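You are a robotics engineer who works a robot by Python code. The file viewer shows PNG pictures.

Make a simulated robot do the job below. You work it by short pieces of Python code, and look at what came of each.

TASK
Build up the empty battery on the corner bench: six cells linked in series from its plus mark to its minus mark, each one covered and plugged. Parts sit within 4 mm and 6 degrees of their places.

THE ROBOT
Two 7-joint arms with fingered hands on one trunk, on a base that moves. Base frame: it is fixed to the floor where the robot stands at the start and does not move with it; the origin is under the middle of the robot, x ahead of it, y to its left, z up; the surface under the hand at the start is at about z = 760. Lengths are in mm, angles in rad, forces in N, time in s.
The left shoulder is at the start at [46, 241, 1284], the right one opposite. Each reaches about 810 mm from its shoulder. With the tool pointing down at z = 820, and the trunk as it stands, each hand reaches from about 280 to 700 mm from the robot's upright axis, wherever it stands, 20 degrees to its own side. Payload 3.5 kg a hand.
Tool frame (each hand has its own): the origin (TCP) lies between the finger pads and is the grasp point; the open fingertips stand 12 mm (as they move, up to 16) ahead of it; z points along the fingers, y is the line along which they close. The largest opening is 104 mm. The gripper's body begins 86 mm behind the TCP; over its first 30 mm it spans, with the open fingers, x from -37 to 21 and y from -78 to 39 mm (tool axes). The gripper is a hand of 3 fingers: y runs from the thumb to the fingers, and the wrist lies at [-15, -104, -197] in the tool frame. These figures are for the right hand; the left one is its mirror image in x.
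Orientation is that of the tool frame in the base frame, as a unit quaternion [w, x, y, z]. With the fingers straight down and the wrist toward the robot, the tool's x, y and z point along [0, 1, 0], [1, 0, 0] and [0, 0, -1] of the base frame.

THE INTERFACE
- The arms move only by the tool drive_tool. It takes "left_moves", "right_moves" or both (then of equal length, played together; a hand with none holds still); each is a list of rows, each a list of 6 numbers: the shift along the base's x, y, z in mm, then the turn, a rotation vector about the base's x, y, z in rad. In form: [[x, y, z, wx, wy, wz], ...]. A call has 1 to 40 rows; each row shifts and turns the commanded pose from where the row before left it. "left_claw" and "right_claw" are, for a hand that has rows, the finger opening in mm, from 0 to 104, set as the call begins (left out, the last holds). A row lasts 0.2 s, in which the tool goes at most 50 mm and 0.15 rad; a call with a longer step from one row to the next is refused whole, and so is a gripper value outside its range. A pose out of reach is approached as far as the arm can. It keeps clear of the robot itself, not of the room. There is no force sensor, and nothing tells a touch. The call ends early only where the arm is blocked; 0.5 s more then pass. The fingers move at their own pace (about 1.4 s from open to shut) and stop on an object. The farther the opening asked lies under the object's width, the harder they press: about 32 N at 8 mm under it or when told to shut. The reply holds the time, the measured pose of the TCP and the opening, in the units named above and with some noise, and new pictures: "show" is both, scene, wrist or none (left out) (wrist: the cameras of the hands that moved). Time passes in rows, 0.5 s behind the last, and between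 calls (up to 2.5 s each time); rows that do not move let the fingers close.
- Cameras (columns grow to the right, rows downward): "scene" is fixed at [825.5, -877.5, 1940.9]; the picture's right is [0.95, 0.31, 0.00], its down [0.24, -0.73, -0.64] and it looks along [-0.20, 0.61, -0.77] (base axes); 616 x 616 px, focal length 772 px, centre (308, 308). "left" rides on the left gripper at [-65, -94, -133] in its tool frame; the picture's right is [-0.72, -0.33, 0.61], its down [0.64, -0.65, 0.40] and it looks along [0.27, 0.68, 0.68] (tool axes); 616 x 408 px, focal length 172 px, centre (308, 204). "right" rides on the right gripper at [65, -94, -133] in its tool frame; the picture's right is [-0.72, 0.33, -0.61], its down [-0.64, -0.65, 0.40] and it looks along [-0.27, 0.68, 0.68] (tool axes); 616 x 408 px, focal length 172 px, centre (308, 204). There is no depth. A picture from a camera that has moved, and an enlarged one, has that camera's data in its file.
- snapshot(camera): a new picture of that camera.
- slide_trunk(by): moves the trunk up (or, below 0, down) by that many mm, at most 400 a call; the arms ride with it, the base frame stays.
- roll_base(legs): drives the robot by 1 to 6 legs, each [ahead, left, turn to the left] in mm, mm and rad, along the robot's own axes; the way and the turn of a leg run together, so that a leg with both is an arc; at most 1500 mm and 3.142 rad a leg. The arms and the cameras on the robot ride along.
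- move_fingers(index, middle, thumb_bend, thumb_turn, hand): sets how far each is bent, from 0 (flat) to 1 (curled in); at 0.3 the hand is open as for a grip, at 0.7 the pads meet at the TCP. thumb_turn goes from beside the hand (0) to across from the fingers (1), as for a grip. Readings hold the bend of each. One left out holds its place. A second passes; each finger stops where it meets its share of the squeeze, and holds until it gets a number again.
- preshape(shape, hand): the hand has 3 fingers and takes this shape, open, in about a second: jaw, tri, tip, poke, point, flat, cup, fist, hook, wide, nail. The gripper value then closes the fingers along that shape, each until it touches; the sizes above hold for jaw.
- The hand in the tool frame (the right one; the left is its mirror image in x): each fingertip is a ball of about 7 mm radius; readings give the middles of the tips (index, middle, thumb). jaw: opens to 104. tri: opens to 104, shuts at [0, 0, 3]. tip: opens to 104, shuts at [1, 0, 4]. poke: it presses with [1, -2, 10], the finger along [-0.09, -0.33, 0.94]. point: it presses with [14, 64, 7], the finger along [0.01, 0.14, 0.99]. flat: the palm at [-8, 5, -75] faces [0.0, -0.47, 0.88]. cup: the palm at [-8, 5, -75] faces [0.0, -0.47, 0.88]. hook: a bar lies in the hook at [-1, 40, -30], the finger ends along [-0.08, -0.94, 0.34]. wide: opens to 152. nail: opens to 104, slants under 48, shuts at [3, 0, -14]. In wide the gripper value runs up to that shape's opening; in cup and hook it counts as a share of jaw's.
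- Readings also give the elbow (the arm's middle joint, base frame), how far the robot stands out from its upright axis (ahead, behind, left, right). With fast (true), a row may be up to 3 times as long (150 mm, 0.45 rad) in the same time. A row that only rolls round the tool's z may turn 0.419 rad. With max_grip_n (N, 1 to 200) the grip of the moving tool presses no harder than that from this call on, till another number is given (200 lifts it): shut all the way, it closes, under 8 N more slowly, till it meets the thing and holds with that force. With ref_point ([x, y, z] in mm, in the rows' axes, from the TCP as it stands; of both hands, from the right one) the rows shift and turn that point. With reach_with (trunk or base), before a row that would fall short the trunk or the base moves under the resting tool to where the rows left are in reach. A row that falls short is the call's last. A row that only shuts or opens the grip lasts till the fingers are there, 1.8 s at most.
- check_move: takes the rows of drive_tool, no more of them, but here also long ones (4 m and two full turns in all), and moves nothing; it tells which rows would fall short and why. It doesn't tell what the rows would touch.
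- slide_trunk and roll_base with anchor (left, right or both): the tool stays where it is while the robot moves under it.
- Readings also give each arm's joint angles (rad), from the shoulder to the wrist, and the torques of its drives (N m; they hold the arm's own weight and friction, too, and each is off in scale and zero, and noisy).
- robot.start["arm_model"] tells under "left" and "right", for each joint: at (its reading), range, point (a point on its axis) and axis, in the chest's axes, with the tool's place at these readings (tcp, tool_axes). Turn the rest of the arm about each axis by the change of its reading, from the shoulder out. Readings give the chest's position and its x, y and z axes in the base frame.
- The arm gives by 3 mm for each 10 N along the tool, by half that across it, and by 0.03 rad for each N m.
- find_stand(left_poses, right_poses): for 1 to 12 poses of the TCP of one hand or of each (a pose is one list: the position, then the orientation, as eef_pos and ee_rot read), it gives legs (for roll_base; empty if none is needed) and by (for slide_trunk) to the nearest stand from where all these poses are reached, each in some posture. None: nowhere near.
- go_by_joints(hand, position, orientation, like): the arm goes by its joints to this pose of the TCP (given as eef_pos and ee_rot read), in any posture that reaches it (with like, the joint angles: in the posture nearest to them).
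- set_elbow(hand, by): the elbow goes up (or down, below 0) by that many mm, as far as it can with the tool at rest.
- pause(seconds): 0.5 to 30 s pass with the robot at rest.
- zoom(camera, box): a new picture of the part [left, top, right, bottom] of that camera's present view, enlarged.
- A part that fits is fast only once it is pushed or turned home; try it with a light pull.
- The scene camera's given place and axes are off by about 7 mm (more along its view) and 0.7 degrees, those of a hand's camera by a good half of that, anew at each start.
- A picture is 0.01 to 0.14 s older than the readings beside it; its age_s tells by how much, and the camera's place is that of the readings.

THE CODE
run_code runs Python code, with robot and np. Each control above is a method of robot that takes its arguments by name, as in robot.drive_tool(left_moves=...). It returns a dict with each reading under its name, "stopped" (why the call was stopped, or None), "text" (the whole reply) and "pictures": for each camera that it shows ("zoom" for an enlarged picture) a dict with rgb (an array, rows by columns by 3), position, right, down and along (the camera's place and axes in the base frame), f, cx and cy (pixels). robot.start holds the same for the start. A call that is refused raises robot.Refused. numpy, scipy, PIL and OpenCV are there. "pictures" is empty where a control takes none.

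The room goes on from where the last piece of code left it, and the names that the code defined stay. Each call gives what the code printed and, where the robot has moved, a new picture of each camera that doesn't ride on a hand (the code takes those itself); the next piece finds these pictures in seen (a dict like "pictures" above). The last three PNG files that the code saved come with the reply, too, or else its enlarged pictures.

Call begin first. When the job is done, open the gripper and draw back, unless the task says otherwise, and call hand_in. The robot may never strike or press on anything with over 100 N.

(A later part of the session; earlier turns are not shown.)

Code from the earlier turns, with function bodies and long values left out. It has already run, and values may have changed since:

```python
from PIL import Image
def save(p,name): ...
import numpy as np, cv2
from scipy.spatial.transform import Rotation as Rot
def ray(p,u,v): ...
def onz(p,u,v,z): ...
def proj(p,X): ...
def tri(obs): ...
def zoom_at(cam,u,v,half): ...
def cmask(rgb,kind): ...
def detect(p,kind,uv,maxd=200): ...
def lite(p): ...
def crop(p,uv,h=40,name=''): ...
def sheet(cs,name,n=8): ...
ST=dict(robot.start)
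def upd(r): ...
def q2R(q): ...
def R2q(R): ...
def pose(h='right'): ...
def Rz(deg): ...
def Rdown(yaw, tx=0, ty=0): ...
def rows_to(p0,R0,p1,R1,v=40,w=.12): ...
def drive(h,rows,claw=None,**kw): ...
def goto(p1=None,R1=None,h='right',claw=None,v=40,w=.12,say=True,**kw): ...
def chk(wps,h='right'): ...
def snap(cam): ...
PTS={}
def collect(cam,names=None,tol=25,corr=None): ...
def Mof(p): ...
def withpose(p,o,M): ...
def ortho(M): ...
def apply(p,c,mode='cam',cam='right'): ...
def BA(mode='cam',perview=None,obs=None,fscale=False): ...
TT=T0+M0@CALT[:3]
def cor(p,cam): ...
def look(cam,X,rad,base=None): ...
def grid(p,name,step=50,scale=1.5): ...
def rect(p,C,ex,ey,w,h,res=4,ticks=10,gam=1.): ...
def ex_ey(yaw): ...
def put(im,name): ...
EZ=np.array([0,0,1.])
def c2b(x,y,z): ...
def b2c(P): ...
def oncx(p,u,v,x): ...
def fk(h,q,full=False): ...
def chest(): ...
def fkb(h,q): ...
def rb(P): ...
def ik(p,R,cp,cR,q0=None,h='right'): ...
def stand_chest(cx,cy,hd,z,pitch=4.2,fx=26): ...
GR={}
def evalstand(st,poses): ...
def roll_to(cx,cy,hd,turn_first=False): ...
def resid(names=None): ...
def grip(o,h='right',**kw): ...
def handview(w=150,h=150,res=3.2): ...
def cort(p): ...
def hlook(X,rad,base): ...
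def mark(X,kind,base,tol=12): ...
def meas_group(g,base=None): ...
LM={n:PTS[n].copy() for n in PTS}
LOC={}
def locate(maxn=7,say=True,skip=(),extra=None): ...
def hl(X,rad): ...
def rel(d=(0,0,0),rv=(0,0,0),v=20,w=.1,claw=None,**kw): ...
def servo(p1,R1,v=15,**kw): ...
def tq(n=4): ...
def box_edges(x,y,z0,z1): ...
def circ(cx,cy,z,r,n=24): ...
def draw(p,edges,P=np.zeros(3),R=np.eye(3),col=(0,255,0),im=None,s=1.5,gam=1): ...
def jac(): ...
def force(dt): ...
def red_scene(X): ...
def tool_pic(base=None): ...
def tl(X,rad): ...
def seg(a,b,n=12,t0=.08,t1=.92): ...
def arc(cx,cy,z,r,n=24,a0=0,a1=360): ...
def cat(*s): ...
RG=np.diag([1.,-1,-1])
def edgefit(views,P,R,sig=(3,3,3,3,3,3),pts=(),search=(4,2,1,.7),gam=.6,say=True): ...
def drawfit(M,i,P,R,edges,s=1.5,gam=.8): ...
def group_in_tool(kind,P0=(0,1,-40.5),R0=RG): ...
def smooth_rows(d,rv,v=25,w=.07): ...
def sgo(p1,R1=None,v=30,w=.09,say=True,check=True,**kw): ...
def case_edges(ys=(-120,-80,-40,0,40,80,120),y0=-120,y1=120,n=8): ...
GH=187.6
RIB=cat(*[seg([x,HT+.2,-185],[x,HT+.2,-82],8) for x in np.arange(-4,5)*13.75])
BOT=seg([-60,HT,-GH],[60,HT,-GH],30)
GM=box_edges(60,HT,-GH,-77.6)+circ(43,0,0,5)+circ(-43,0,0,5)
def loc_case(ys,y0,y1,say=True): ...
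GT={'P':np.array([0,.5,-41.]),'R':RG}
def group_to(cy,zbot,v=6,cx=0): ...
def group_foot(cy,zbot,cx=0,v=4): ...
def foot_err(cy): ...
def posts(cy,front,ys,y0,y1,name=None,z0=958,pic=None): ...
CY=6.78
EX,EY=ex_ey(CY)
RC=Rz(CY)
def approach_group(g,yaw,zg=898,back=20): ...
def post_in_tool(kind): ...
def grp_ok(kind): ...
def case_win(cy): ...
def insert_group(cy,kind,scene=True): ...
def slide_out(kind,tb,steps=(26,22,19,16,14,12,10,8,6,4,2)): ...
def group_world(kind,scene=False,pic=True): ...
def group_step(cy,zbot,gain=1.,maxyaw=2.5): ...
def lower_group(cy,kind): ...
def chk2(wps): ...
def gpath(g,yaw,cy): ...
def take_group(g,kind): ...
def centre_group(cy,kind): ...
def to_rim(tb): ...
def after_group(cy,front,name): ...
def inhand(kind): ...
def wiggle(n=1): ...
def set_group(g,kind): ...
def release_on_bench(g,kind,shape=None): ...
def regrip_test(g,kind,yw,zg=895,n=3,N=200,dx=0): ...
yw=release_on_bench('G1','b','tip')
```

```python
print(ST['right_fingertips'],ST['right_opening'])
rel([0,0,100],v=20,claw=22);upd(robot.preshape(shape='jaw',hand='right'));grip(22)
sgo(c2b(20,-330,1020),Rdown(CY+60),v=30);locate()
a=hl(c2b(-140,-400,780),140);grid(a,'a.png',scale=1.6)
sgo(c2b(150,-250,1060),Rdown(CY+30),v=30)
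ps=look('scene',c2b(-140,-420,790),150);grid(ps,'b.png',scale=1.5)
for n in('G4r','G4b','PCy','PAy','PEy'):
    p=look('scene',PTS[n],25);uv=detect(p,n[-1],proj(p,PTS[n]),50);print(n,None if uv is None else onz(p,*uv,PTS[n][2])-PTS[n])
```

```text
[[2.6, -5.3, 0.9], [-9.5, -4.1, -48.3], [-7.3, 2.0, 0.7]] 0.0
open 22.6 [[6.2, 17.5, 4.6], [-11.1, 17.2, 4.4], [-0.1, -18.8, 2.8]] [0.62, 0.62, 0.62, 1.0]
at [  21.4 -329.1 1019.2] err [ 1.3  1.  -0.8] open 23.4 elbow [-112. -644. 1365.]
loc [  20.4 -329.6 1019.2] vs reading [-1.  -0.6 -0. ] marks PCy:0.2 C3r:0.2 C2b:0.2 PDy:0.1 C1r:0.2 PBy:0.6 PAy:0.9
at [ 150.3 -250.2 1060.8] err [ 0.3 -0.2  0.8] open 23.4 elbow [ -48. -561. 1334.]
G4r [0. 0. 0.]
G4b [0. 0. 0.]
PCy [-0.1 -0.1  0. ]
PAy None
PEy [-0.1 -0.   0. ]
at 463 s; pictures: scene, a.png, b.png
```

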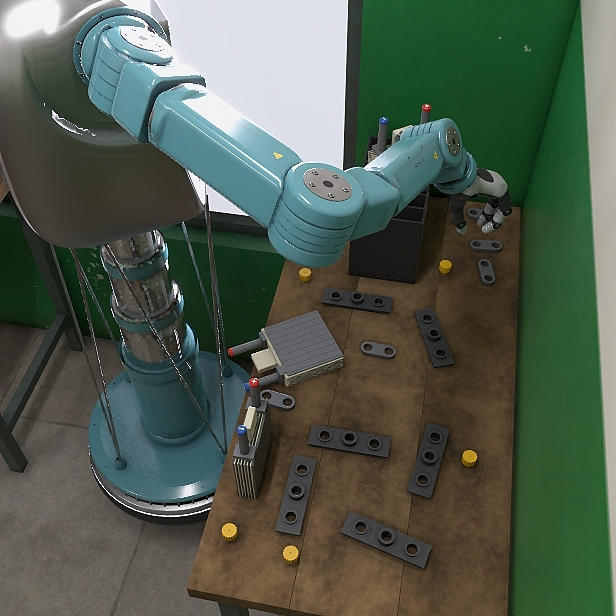

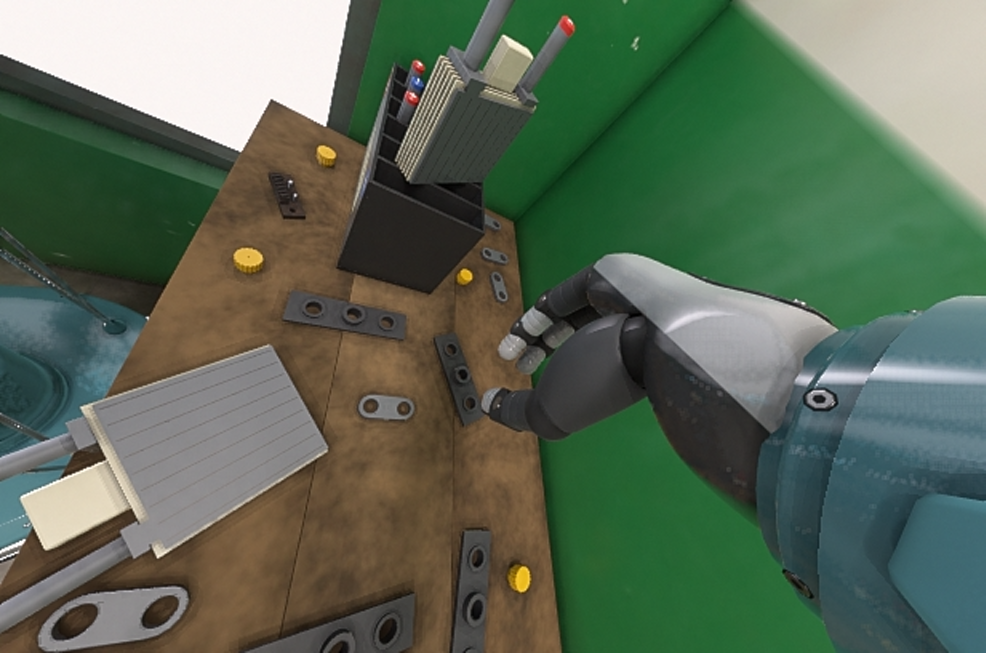

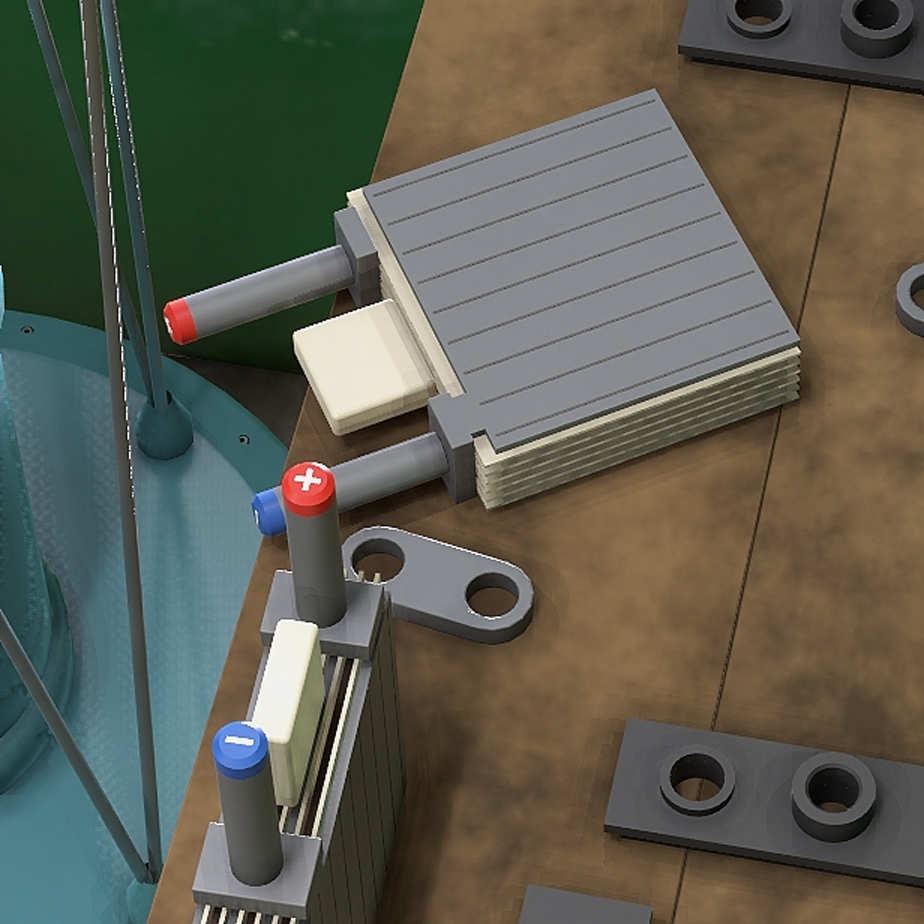

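```python
cs_=[onz(ps,u/1.5,v/1.5,792.3) for u,v in((655,89),(799,343),(497,450),(363,190))]
for c in cs_: print(b2c(c))
up=(cs_[2]+cs_[3]-cs_[0]-cs_[1]);up/=np.linalg.norm(up);xr=np.cross(EZ,up)  # model: y up (face), z toward the posts
R1=np.stack([np.cross(EZ,up),EZ,up],1);P1=(cs_[0]+cs_[1])/2-EZ*16+up*GH
P1,R1,x,M=edgefit([(ps,RIB,'v'),(ps,BOT),(a,RIB,'v'),(a,BOT)],P1,R1,sig=(2,.7,2,.1,2,.1),search=(3,1.5,.8))
print('top',b2c(P1),'foot',b2c(P1+R1@[0,0,-GH]),'posts',b2c(P1+R1@[43,0,0]),b2c(P1+R1@[-43,0,0]),'dir',np.degrees(np.arctan2(R1[1,2],R1[0,2]))-CY)
ims=[]
full=cor(zoom_at('scene',360,400,200),'scene');top=cor(zoom_at('scene',420,260,130),'scene')
put(np.hstack([rect(full,c2b(40,-500,771),EX,EY,500,620,1.6,50),np.pad(rect(top,c2b(40,-60,766),EX,EY,500,460,1.6,50),((0,256),(0,0),(0,0)))]),'a.png')
```

```text
[-108.  -253.3  792.3]
[ -39.7 -352.5  792.3]
[-128.9 -414.3  792.3]
[-197.6 -317.   792.3]
fit x [-0.57, 0.2, -0.47, 0.02, -0.1, 0.05] inliers 196/204 med 0.01
top [-227.4 -410.   776.5] foot [ -73.6 -302.5  776.6] posts [-202.7 -445.2  776.5] [-252.  -374.8  776.5] dir -145.02954055171605
at 463 s; pictures: a.png
```

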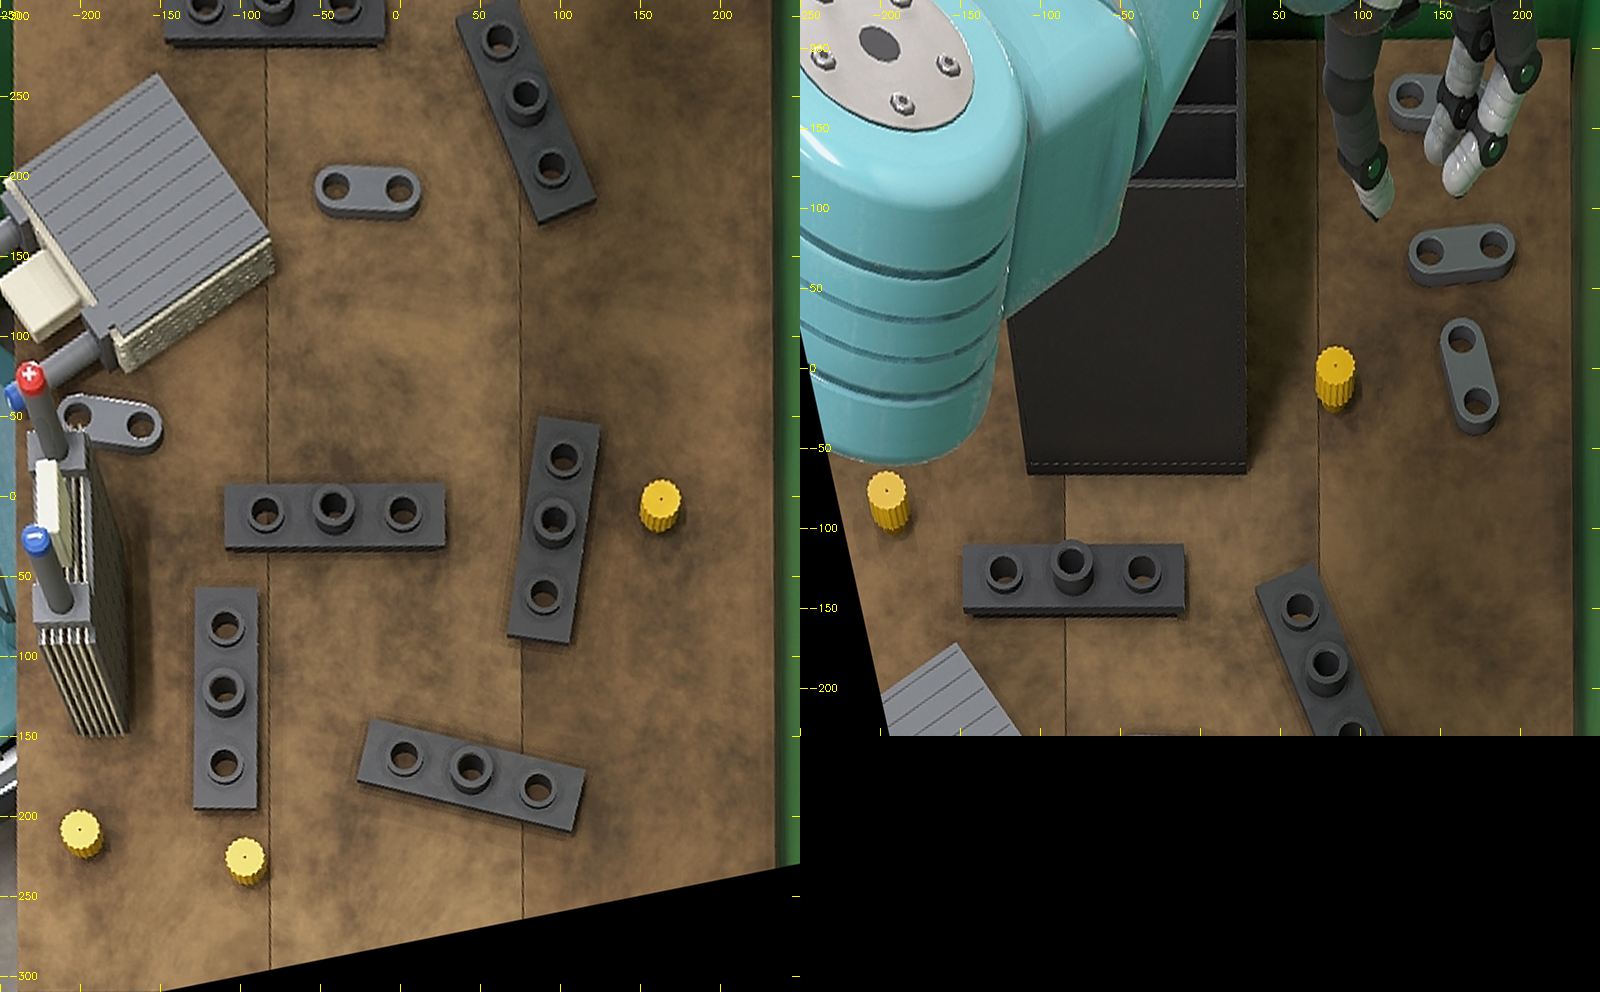

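```python
U1=R1[:,2].copy();U1[2]=0;U1/=np.linalg.norm(U1);AX=np.cross(U1,EZ)   # turning about AX takes U1 to up
FOOT=P1+R1@[0,0,-GH];PIV=np.array([*FOOT[:2],760.5]);RED=P1+R1@[-43,0,0]
G0=RED-13*U1;G0[2]=776.5
print('axis dir',np.degrees(np.arctan2(AX[1],AX[0]))-CY,b2c(G0))
yawE=np.degrees(np.arctan2(AX[1],AX[0]));TP=np.array([-1.5,0,3.5])
def arcpose(th):
    Gp=PIV+Rot.from_rotvec(AX*np.radians(th)).apply(G0-PIV)
    R=Rot.from_rotvec(-AX*np.radians(45-th/2)).as_matrix()@Rdown(yawE)
    return Gp-R@TP,R
for th in(0,30,60,90):
    p,R=arcpose(th);print(th,b2c(p),'z',RC.T@R[:,2],'wrist',b2c(p+R@[-15,-104,-197]),'cam',b2c(p+R@TT))
p,R=arcpose(0)
pre_=[(c2b(0,-330,1040),Rdown(CY+90)),(c2b(-220,-380,1010),Rdown(yawE)),(p-R[:,2]*60+[0,0,60],R),(p-R[:,2]*30,R)]
chk2(pre_+[arcpose(t) for t in(0,15,30,45,60,75,90)])
```

```text
axis dir 124.97045944828398 [-241.4 -367.3  776.5]
0 [-244.3 -369.3  777.9] z [ 0.6  0.4 -0.7] wrist [-290.1 -528.3  927.8] cam [-308.4 -531.1  824.4]
30 [-218.1 -351.1  863.9] z [ 0.4  0.3 -0.9] wrist [-228.6 -485.3 1042. ] cam [-268.3 -503.1  946.5]
60 [-160.4 -310.7  922.7] z [ 0.2  0.1 -1. ] wrist [-130.7 -416.8 1116.9] cam [-189.5 -448.  1035.6]
90 [ -86.4 -258.9  938.6] z [ 0.  0. -1.] wrist [ -14.5 -335.5 1135.6] cam [ -88.7 -377.5 1074.2]
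15 right hand would fall short: row 7, 8, 9 (row 7: joint 1, 7 at its end (1 is at the shoulder); short by 9.0 mm and 0.052 rad; another posture of the arm reaches the last pose; with reach_with the robot looks for a place from which the rows are in reach)
at 463 s; pictures: scene
```

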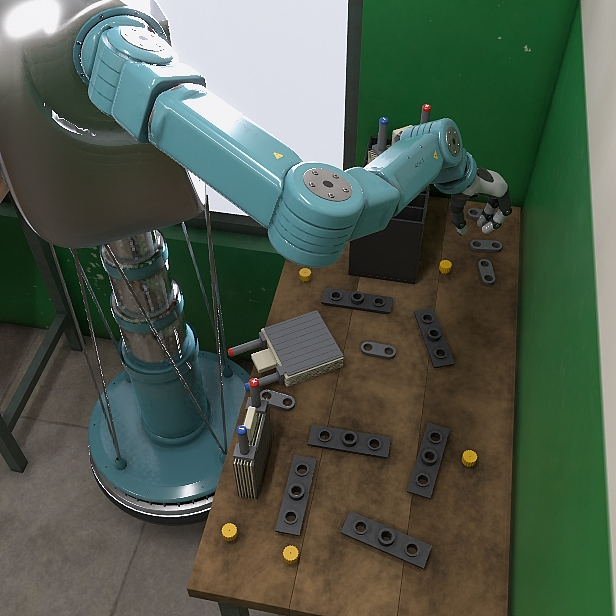

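```python
for st in[(-590,-400,30,1385),(-590,-400,30,1330),(-580,-420,45,1330)]:
    print(st);evalstand(st,[('th%d'%t,*arcpose(t)) for t in(0,30,60,90)])
sgo(c2b(60,-330,1080),Rdown(CY+45),v=30)
roll_to(-590,-400,35)
chk2(pre_[1:]+[arcpose(t) for t in(0,15,30,45,60,75,90)])
```

```text
(-590, -400, 30, 1385)
   th0 ok [ 0.07  0.65 -1.05  1.41  0.12  0.11 -0.76] [-336. -719. 1128.]
   th30 ok [ 0.09  0.72 -0.78  1.79  0.96 -0.55 -1.37] [-317. -731. 1143.]
   th60 ok [ 0.39  0.56 -0.66  1.66  1.14 -1.08 -1.28] [-267. -660. 1139.]
   th90 ok [ 0.84  0.28 -0.7   0.93  1.29 -1.34 -1.43] [-207. -533. 1186.]
(-590, -400, 30, 1330)
   th0 ok [ 0.02  0.77 -0.98  1.69  0.28 -0.06 -0.9 ] [-331. -750. 1094.]
   th30 ok [ 0.08  0.78 -0.71  1.99  0.89 -0.68 -1.2 ] [-311. -747. 1101.]
   th60 ok [ 0.45  0.63 -0.66  1.81  1.16 -1.16 -1.13] [-249. -670. 1101.]
   th90 ok [ 0.88  0.37 -0.75  1.12  1.35 -1.4  -1.27] [-192. -552. 1144.]
(-580, -420, 45, 1330)
   th0 ok [-0.42  0.66 -0.55  1.78 -0.29 -0.05 -0.47] [-322. -748. 1099.]
   th30 ok [-0.16  1.   -0.68  2.13  0.43 -0.46 -0.61] [-218. -744. 1150.]
   th60 ok [ 0.14  0.9  -0.48  2.04  1.13 -0.96 -0.93] [-189. -690. 1132.]
   th90 ok [ 0.62  0.7  -0.58  1.48  1.4  -1.31 -1.08] [-146. -583. 1135.]
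at [  58.4 -328.8 1078.9] err [-1.7  1.  -1.1] open 23.4 elbow [-116. -651. 1378.]
base [-594.9 -401.2] hd 35.4 R [ -64.6 -500.3 1079.3] L [-741.8 -108.5  600.8]
13 every row is in reach
at 466 s; pictures: scene
```

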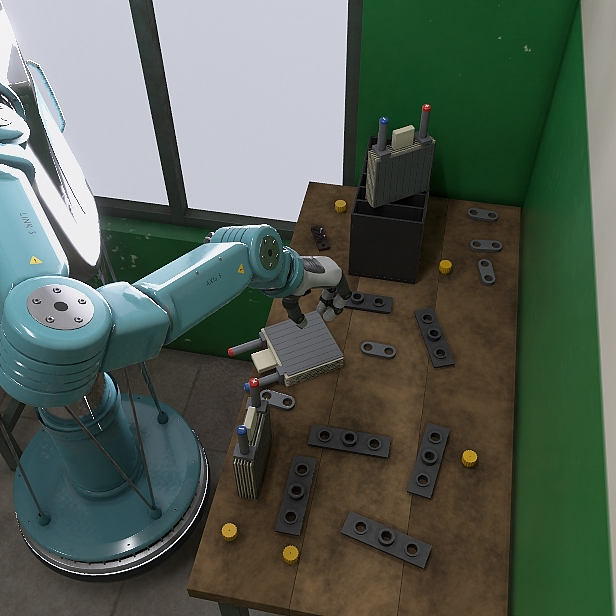

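```python
grip(32)
sgo(*pre_[1],v=30);sgo(*pre_[2],v=25,w=.07);print(ST['right_joint angles']);locate()
sgo(*pre_[3],v=12);print(ST['right_joint angles']);locate()
p,R=arcpose(0)
def show(X,rh=50,rs=60,name='a.png',edges=None,P=None,R=None):
    pz=hl(X,rh);ps=look('scene',X,rs)
    A=draw(pz,edges or [],P if P is not None else np.zeros(3),R if R is not None else np.eye(3),s=1.25,gam=.8);B=draw(ps,edges or [],P if P is not None else np.zeros(3),R if R is not None else np.eye(3),s=510/616,gam=.8)
    put(np.hstack([A,B[:510]]),name);return pz,ps
pz,ps=show(G0,55,70,edges=GM,P=P1,R=R1)
```

```text
open 32.7 [[5.9, 23.1, 3.4], [-11.4, 22.6, 3.7], [0.6, -24.4, 3.1]] [0.58, 0.58, 0.58, 1.0]
at [-220.4 -381.  1009.5] err [-0.3 -1.1 -0.5] open 32.7 elbow [-171. -720. 1306.]
at [-279.  -393.8  880.1] err [ 0.  -0.2 -0.2] open 32.6 elbow [-327. -785. 1184.]
[-0.239, 0.906, -0.857, 1.955, -0.464, -0.168, -0.143]
loc [-279.5 -393.5  880.7] vs reading [-0.5  0.2  0.6] marks 
at [-262.  -381.2  799.9] err [-0.4  0.2  0.8] open 32.6 elbow [-357. -745. 1138.]
[-0.182, 0.67, -0.801, 1.552, -0.522, 0.061, -0.192]
loc [-261.6 -381.1  800.9] vs reading [0.4 0.2 1. ] marks
at 479 s; pictures: scene, a.png
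```

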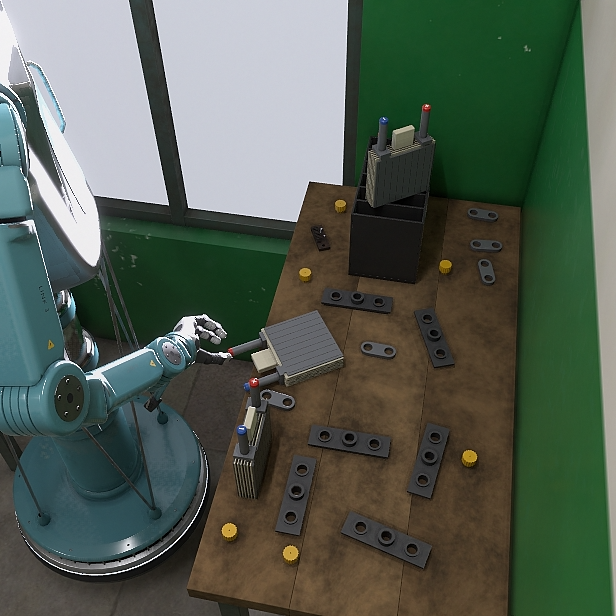

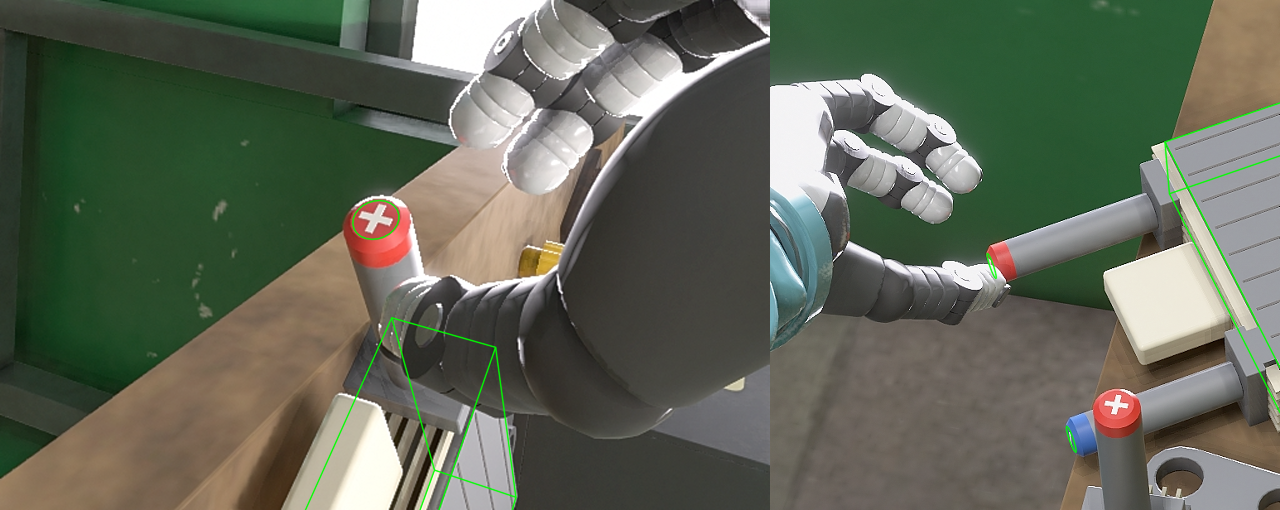

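```python
G0=RED-17*U1;G0[2]=776.5;LM['G1r']=RED.copy()
locate();p,R=arcpose(0);servo(p,R,v=6);locate();print('err',LOC['p']-p)
if np.linalg.norm(LOC['p']-p)>.8: servo(p,R,v=3);locate();print('err',LOC['p']-p)
LM.pop('G1r')
grip(0,max_grip_n=24);t0=tq(1)
def arcmove(a,b,step=2.5):
    n=int(np.ceil(1.57*abs(b-a)/step));th=a+(b-a)*(1-np.cos(np.linspace(0,np.pi,n+1)))/2;rows=[]
    for t0_,t1_ in zip(th[:-1],th[1:]):
        (p0,R0),(p1,R1_)=arcpose(t0_),arcpose(t1_);rows.append([float(v) for v in np.r_[p1-p0,Rot.from_matrix(R1_@R0.T).as_rotvec()]])
    return drive('right',rows)
def gpose(th):
    Q=Rot.from_rotvec(AX*np.radians(th)).as_matrix();return PIV+Q@(P1-PIV),Q@R1
arcmove(0,12);print(force(np.array(ST['right_joint torques'])-t0),ST['right_opening'],ST['right_fingertips']);locate();print('err',LOC['p']-arcpose(12)[0])
P,R=gpose(12);pz=hl(LOC['p'],45);ps=look('scene',P+R@[0,0,-90],120);put(np.hstack([draw(pz,GM,P,R,s=1.25),draw(ps,GM,P,R,s=510/616)[:510]]),'a.png')
```

```text
loc [-261.4 -381.2  801. ] vs reading [0.6 0.1 1.1] marks G1r:0.0
loc [-241.2 -366.8  777.4] vs reading [0.4 1.2 0.7] marks G1r:0.0
err [-0.3  0.2 -0.5]
open 10.4 [[5.8, 10.6, 3.4], [-12.2, 11.2, 3.9], [-0.1, -12.1, 1.9]] [0.69, 0.67, 0.66, 1.0]
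[-3.5 -0.7 -4.2] 8.2 [[4.3, 9.1, 3.1], [-12.3, 10.9, 3.7], [-0.7, -11.4, 2.2]]
loc [-235.7 -362.9  811.7] vs reading [-0.2  0.3 -0.3] marks 
err [-0.7 -0.  -1.7]
at 485 s; pictures: scene, a.png
```

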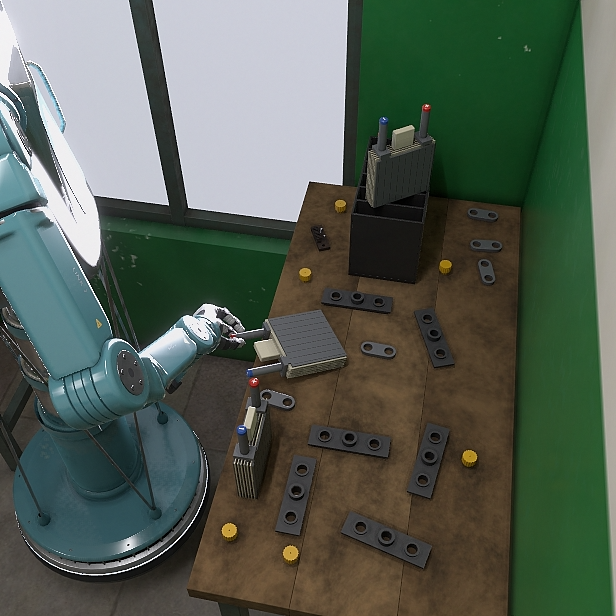

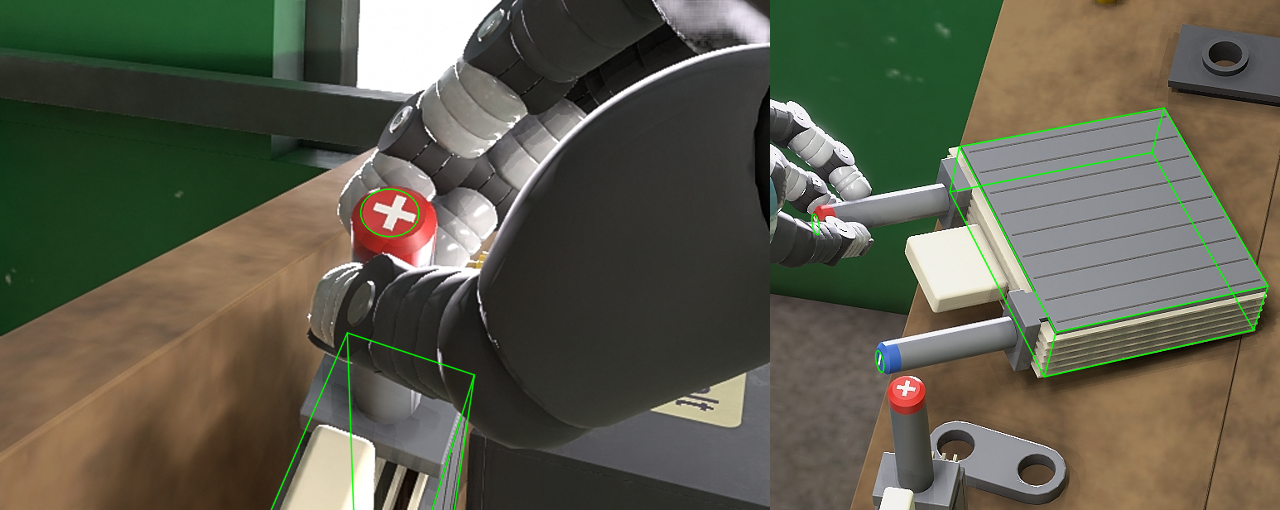

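```python
def arclook(th):
    print(force(np.array(ST['right_joint torques'])-t0),ST['right_opening'],ST['right_fingertips']);locate();print('err',LOC['p']-arcpose(th)[0])
    P,R=gpose(th);pz=hl(LOC['p'],55);ps=look('scene',P+R@[0,0,-90],120);put(np.hstack([draw(pz,GM,P,R,s=1.25),draw(ps,GM,P,R,s=510/616)[:510]]),'a.png')
arcmove(12,55,3.5);arclook(55)
```

```text
[ -5.3 -10.3  -4.1] 7.1 [[4.9, 2.8, 1.1], [-13.1, 11.6, 3.6], [-2.2, -10.3, 1.6]]
loc [-168.9 -317.3  911.5] vs reading [0.1 0.4 0.2] marks PBy:0.0
err [ 0.9  0.  -0.8]
at 489 s; pictures: scene, a.png
```

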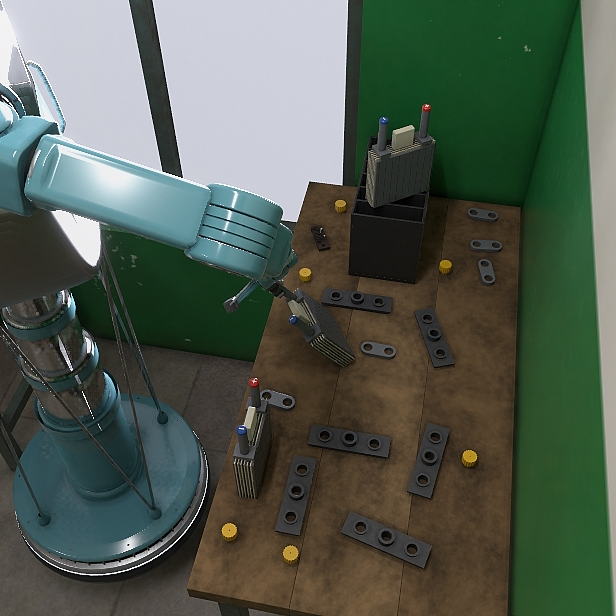

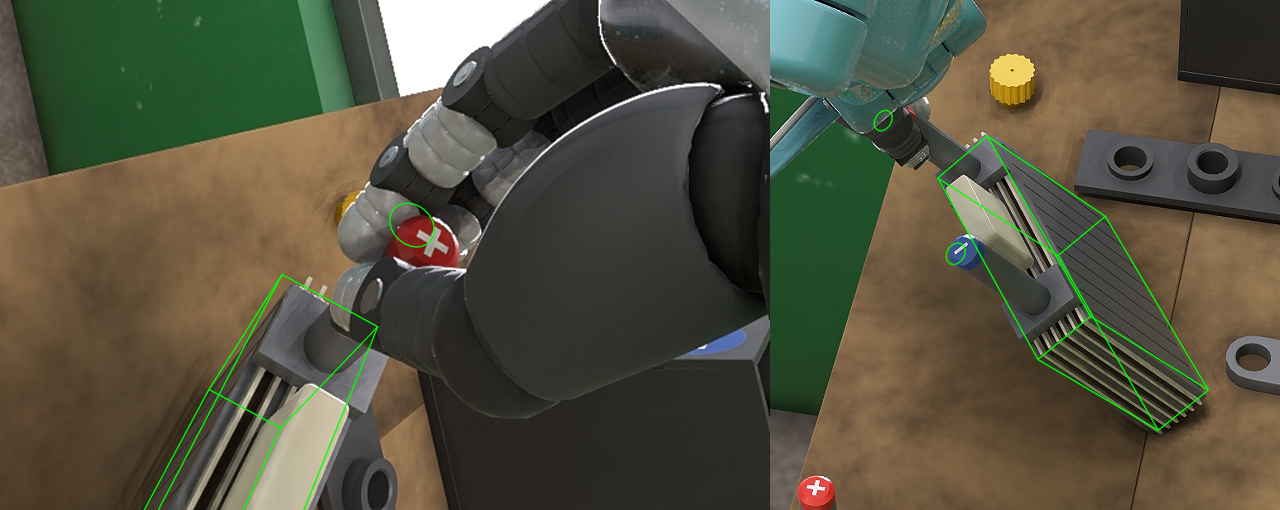

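```python
arcmove(55,88,4);arclook(90)
```

```text
[ -6.8  -3.3 -14.6] 0.1 [[8.4, 0.9, 1.7], [-11.7, 4.9, 2.3], [-0.6, 1.9, -1.5]]
loc [ -92.4 -262.2  935.1] vs reading [-0.1 -0.5  1.3] marks PCy:0.0 PBy:0.0
err [-5.5 -4.   0.5]
at 493 s; pictures: scene, a.png
```

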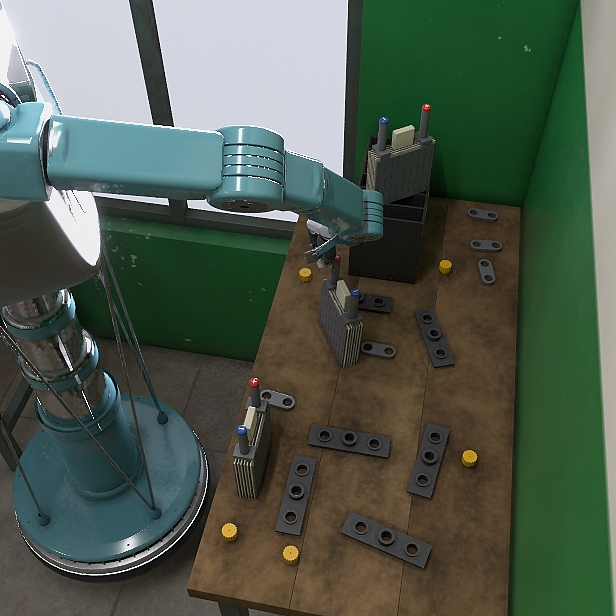

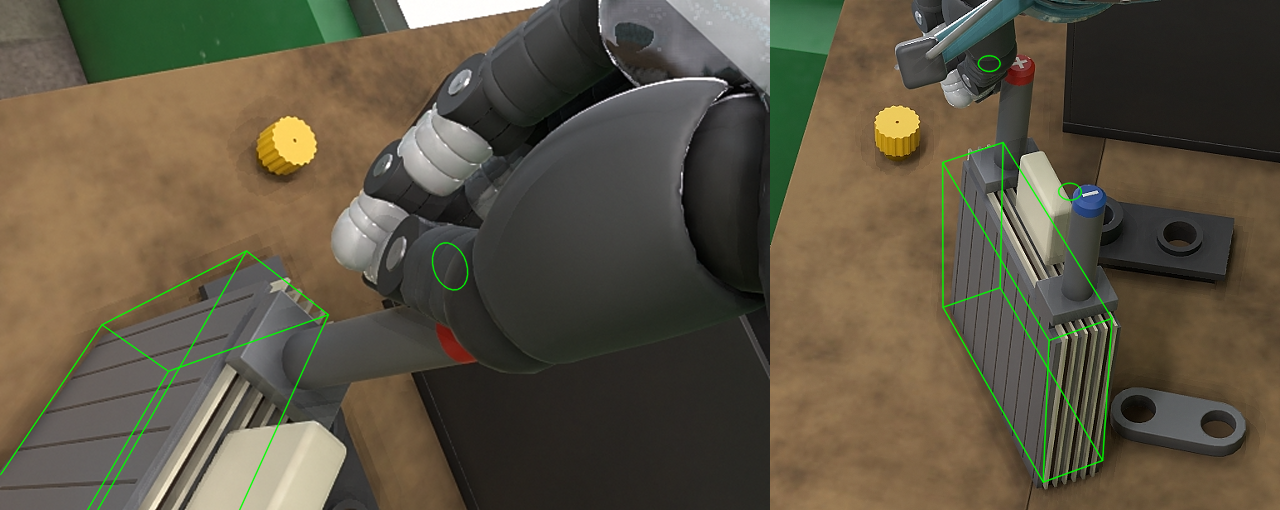

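```python
upd(robot.pause(seconds=3));locate();P,R=gpose(90);pz=hl(P+R@[-20,0,-50],75);ps=look('scene',P+R@[0,0,-90],120);put(np.hstack([draw(pz,GM,P,R,s=1.25),draw(ps,GM,P,R,s=510/616)[:510]]),'a.png')
for sx,k in((43,'b'),(-43,'r')):
    X=P+R@[sx,0,0];p=look('scene',X,30);uv=detect(p,k,proj(p,X),120);print(k,None if uv is None else b2c(onz(p,*uv,948.2)),b2c(X))
```

```text
loc [ -92.4 -262.2  935. ] vs reading [-0.2 -0.6  1.1] marks PCy:0.0 PBy:0.0
b [ -34.6 -334.4  948.2] [ -35.9 -328.5  948.1]
r [ -72.3 -258.1  948.2] [ -85.2 -258.1  948.1]
at 496 s; pictures: scene, a.png
```

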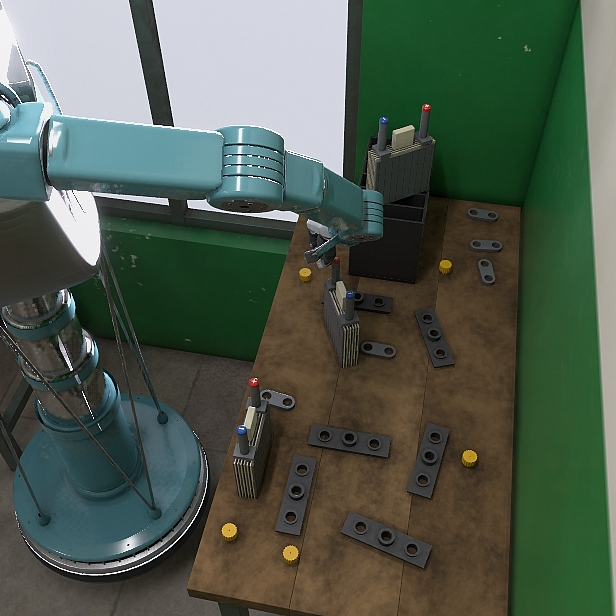

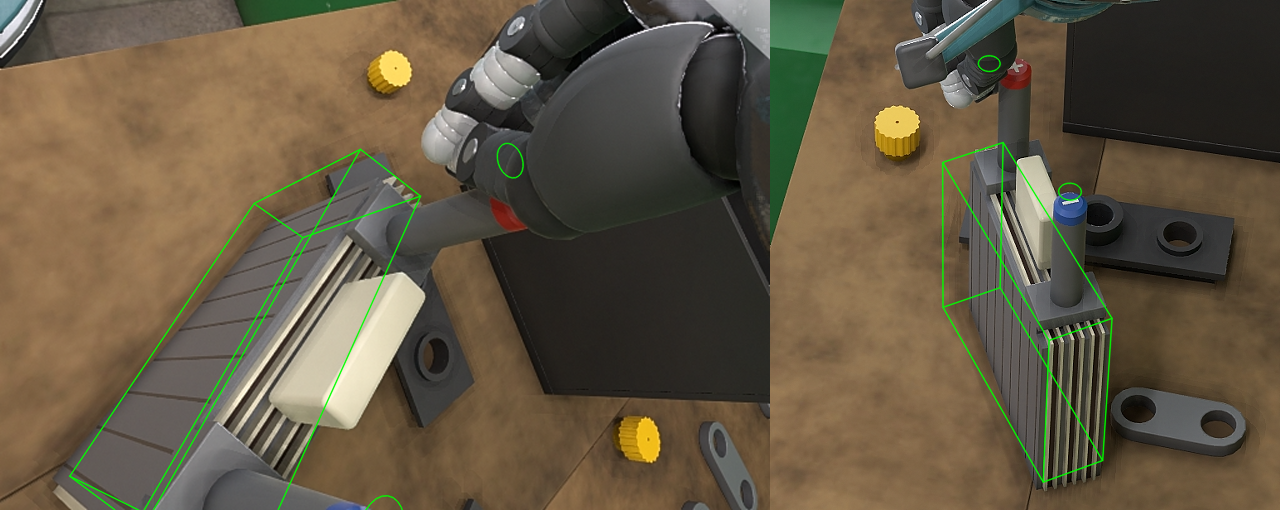

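```python
rel(25*U1,v=6);rel([0,0,75],v=15,claw=50,max_grip_n=200)
def scene_group(g,Xb,Xr,z=948.2):
    out={}
    for k,X in(('b',Xb),('r',Xr)):
        p=look('scene',X,30);uv=detect(p,k,proj(p,X),60);out[k]=None if uv is None else onz(p,*uv,z)
    print({k:(None if v is None else b2c(v)) for k,v in out.items()});return out
def reg_group(g,Xb,Xr):
    LM[g+'b'],LM[g+'r']=Xb.copy(),Xr.copy();GR[g]=((Xb+Xr)/2,np.degrees(np.arctan2(*(Xr-Xb)[[1,0]])));print(g,b2c(GR[g][0]),'axis',GR[g][1]-CY,'len',np.linalg.norm(Xr-Xb))
o=scene_group('G1',c2b(-34.6,-334.4,948.2),c2b(-72.3,-258.1,948.2))
sgo(c2b(-60,-300,1020),Rdown(CY+60),v=30);o=scene_group('G1',c2b(-34.6,-334.4,948.2),c2b(-72.3,-258.1,948.2))
sgo(c2b(-75,-305,1010),Rdown(CY+26),v=30);locate()
for k,X in(('b',c2b(-34.6,-334.4,948.2)),('r',c2b(-72.3,-258.1,948.2))):
    p=hl(X,25);uv=detect(p,k,proj(p,X),100);print(k,None if uv is None else b2c(onz(p,*uv,948.2)))
grid(hl(c2b(-53,-296,880),120),'a.png',scale=1.2)
```

```text
{'b': array([ -34.9, -334.6,  948.2]), 'r': array([ -73.2, -257.8,  948.2])}
at [ -59.  -301.3 1020.3] err [ 1.2 -1.2  0.3] open 48.2 elbow [-291. -572. 1120.]
{'b': array([ -34.9, -334.6,  948.2]), 'r': array([ -73.2, -257.8,  948.2])}
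Traceback (most recent call last):
  File "code78", line 12, in <module>
    sgo(c2b(-75,-305,1010),Rdown(CY+26),v=30);locate()
    ~~~^^^^^^^^^^^^^^^^^^^^^^^^^^^^^^^^^^^^^^
  File "code36", line 11, in sgo
    if not t.startswith('every row'): raise Exception(t)
                                      ^^^^^^^^^^^^^^^^^^
Exception: right hand would fall short: row 1, 2 (row 1: joint 5, 7 at its end (1 is at the shoulder); short by 5.0 mm and 0.105 rad; another posture of the arm reaches the last pose; with reach_with the robot looks for a place from which the rows are in reach)
right fingertips at the last pose, as now bent (base frame): [[584.0, 10.0, 1006.0], [593.0, -4.0, 1006.0], [532.0, -30.0, 1007.0]]
at 506 s; pictures: scene, 1703_zoom.png, 1706_zoom.png, 1707_zoom.png
```

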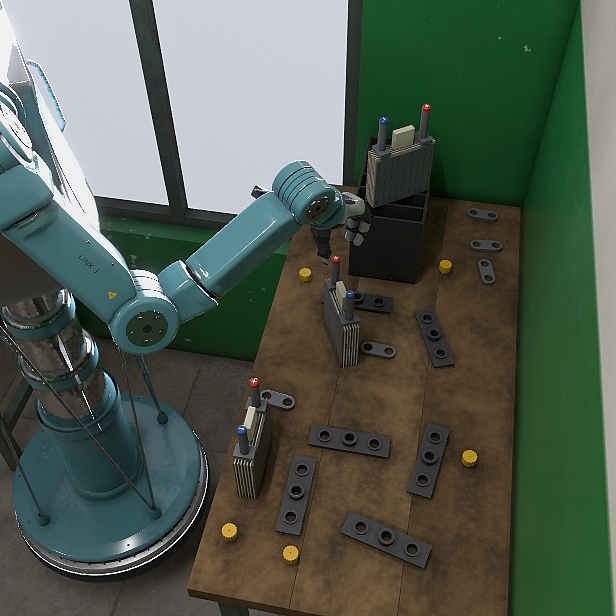

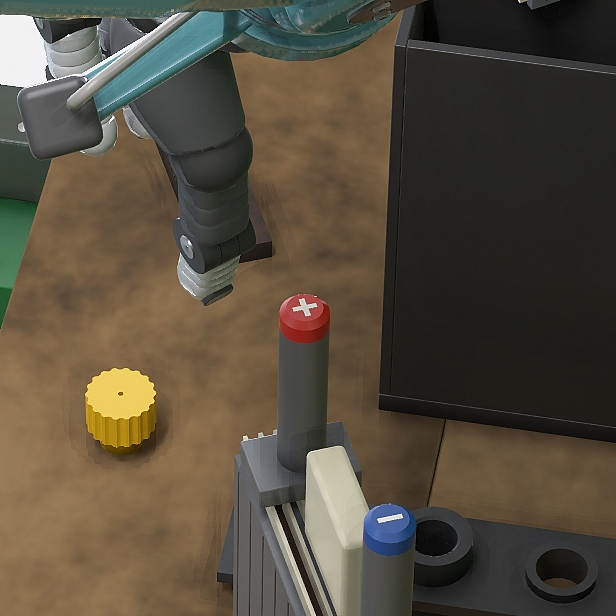

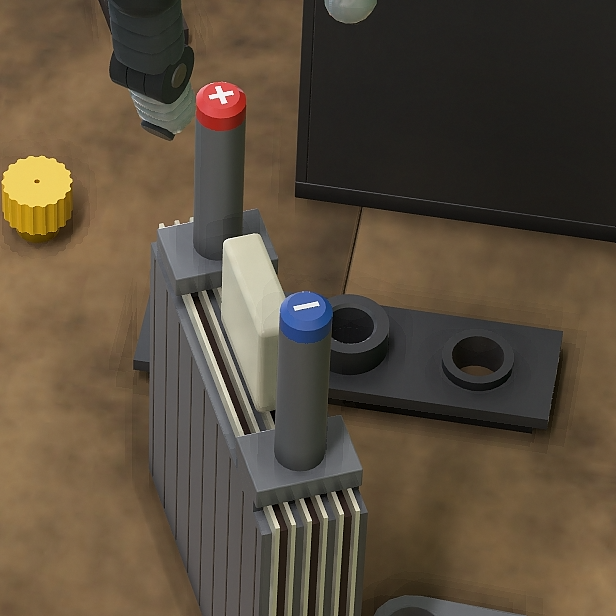

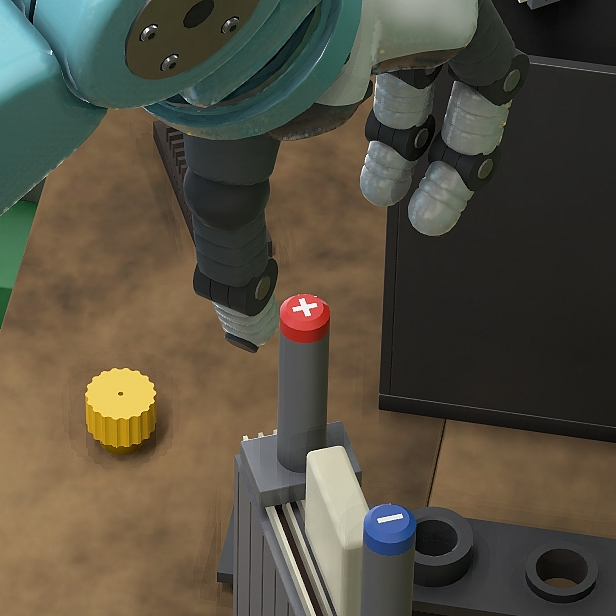

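```python
reg_group('G1',o['b'],o['r'])
print(ST['right_joint angles'])
sgo(c2b(-40,-450,1130),Rdown(CY+70),v=30);print(ST['right_joint angles'])
cp,cR=chest();tp=c2b(-30,-470,1130);tR=Rdown(CY+50);q,e,el=ik(tp,tR,cp,cR);print(q.round(2).tolist(),e,b2c(el))
r=upd(robot.go_by_joints(hand='right',position=[float(v) for v in tp],orientation=R2q(tR),like=[float(v) for v in q]));print(r['right_joint angles'],b2c(r['right_eef_pos']),b2c(r['right_elbow']))
```

```text
G1 [ -54.  -296.2  948.2] axis 116.51762981901295 len 85.78462981925239
[0.346, 0.239, -0.086, 1.747, -2.676, 1.417, 2.875]
at [ -41.  -449.5 1129.8] err [-1.   0.4 -0.2] open 48.2 elbow [-257. -661. 1155.]
[0.316, 0.553, 0.279, 1.95, -2.178, 1.759, 2.683]
[0.12, 1.14, -0.01, 2.05, 1.09, -1.2, 0.2] 3.0269037181855826e-13 [-239.7 -784.3 1263.1]
[0.113, 1.15, -0.014, 2.049, 1.098, -1.189, 0.206] [ -29.3 -470.5 1130.1] [-238.5 -785.1 1266.4]
at 513 s; pictures: scene
```

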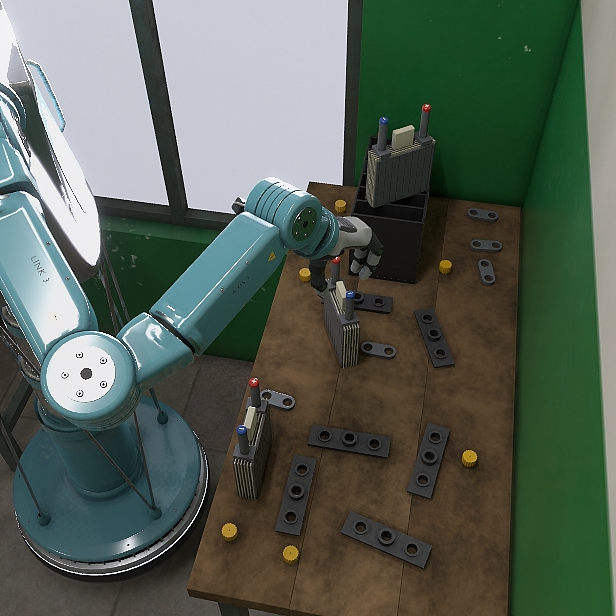

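```python
def approach_body(g,yaw,ztop=948.2,dx=-2,dz=90):
    R=Rdown(yaw);C=GR[g][0]-dx*R[:,0];zg=ztop-dz
    sgo([*C[:2],ztop+45],R,v=35,w=.12)
    locate();servo([*C[:2],ztop-25],R);locate();e=LOC['p']-[*C[:2],ztop-25];print('err',e);assert np.abs(e).max()<2.5
    servo([*C[:2],zg+25],R,v=10);locate(say=False);servo([*C[:2],zg],R,v=8);locate();print('err',LOC['p']-[*C[:2],zg])
    GT.update(P=LOC['R'].T@(GR[g][0]-LOC['p']),R=RG)
yw=GR['G1'][1]-90
chk2([([*GR['G1'][0][:2],1000],Rdown(yw)),([*GR['G1'][0][:2],858],Rdown(yw)),([*GR['G1'][0][:2],866],Rdown(yw-58))])
grip(48);approach_body('G1',yw);P,R=group_world('r');pz,ps=show(LOC['p']+[0,0,35],75,85,'b.png')
```

```text
7 every row is in reach
open 48.4 [[6.4, 30.9, 4.2], [-11.3, 32.2, 3.7], [-0.5, -32.0, 2.9]] [0.52, 0.51, 0.51, 1.0]
at [ -56.6 -294.1  994.4] err [-1.7  0.1  1.2] open 48.4 elbow [-253. -605. 1142.]
loc [ -55.8 -294.9  993.1] vs reading [ 0.9 -0.7 -1.3] marks G1r:0.8 C3r:0.5 PCy:0.1 C2b:0.2 C1b:0.4 PAy:1.0 PDy:0.0
loc [ -54.8 -295.3  923.4] vs reading [ 0.2 -0.3 -0.2] marks G1r:0.0 PCy:0.0 PAy:0.0
err [ 0.3 -0.9  0.2]
loc [ -55.  -294.6  858. ] vs reading [ 0.3 -2.   1.3] marks G1r:0.1 PCy:0.0 PAy:0.0
err [-0.  -0.2 -0.2]
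fit 85 top [ -53.4 -296.1  947.9] bottom [ -54.1 -296.3  760.3] yaw -63.44 top in tool [ -1.3   0.4 -90. ]
at 520 s; pictures: scene, a.png, b.png
```

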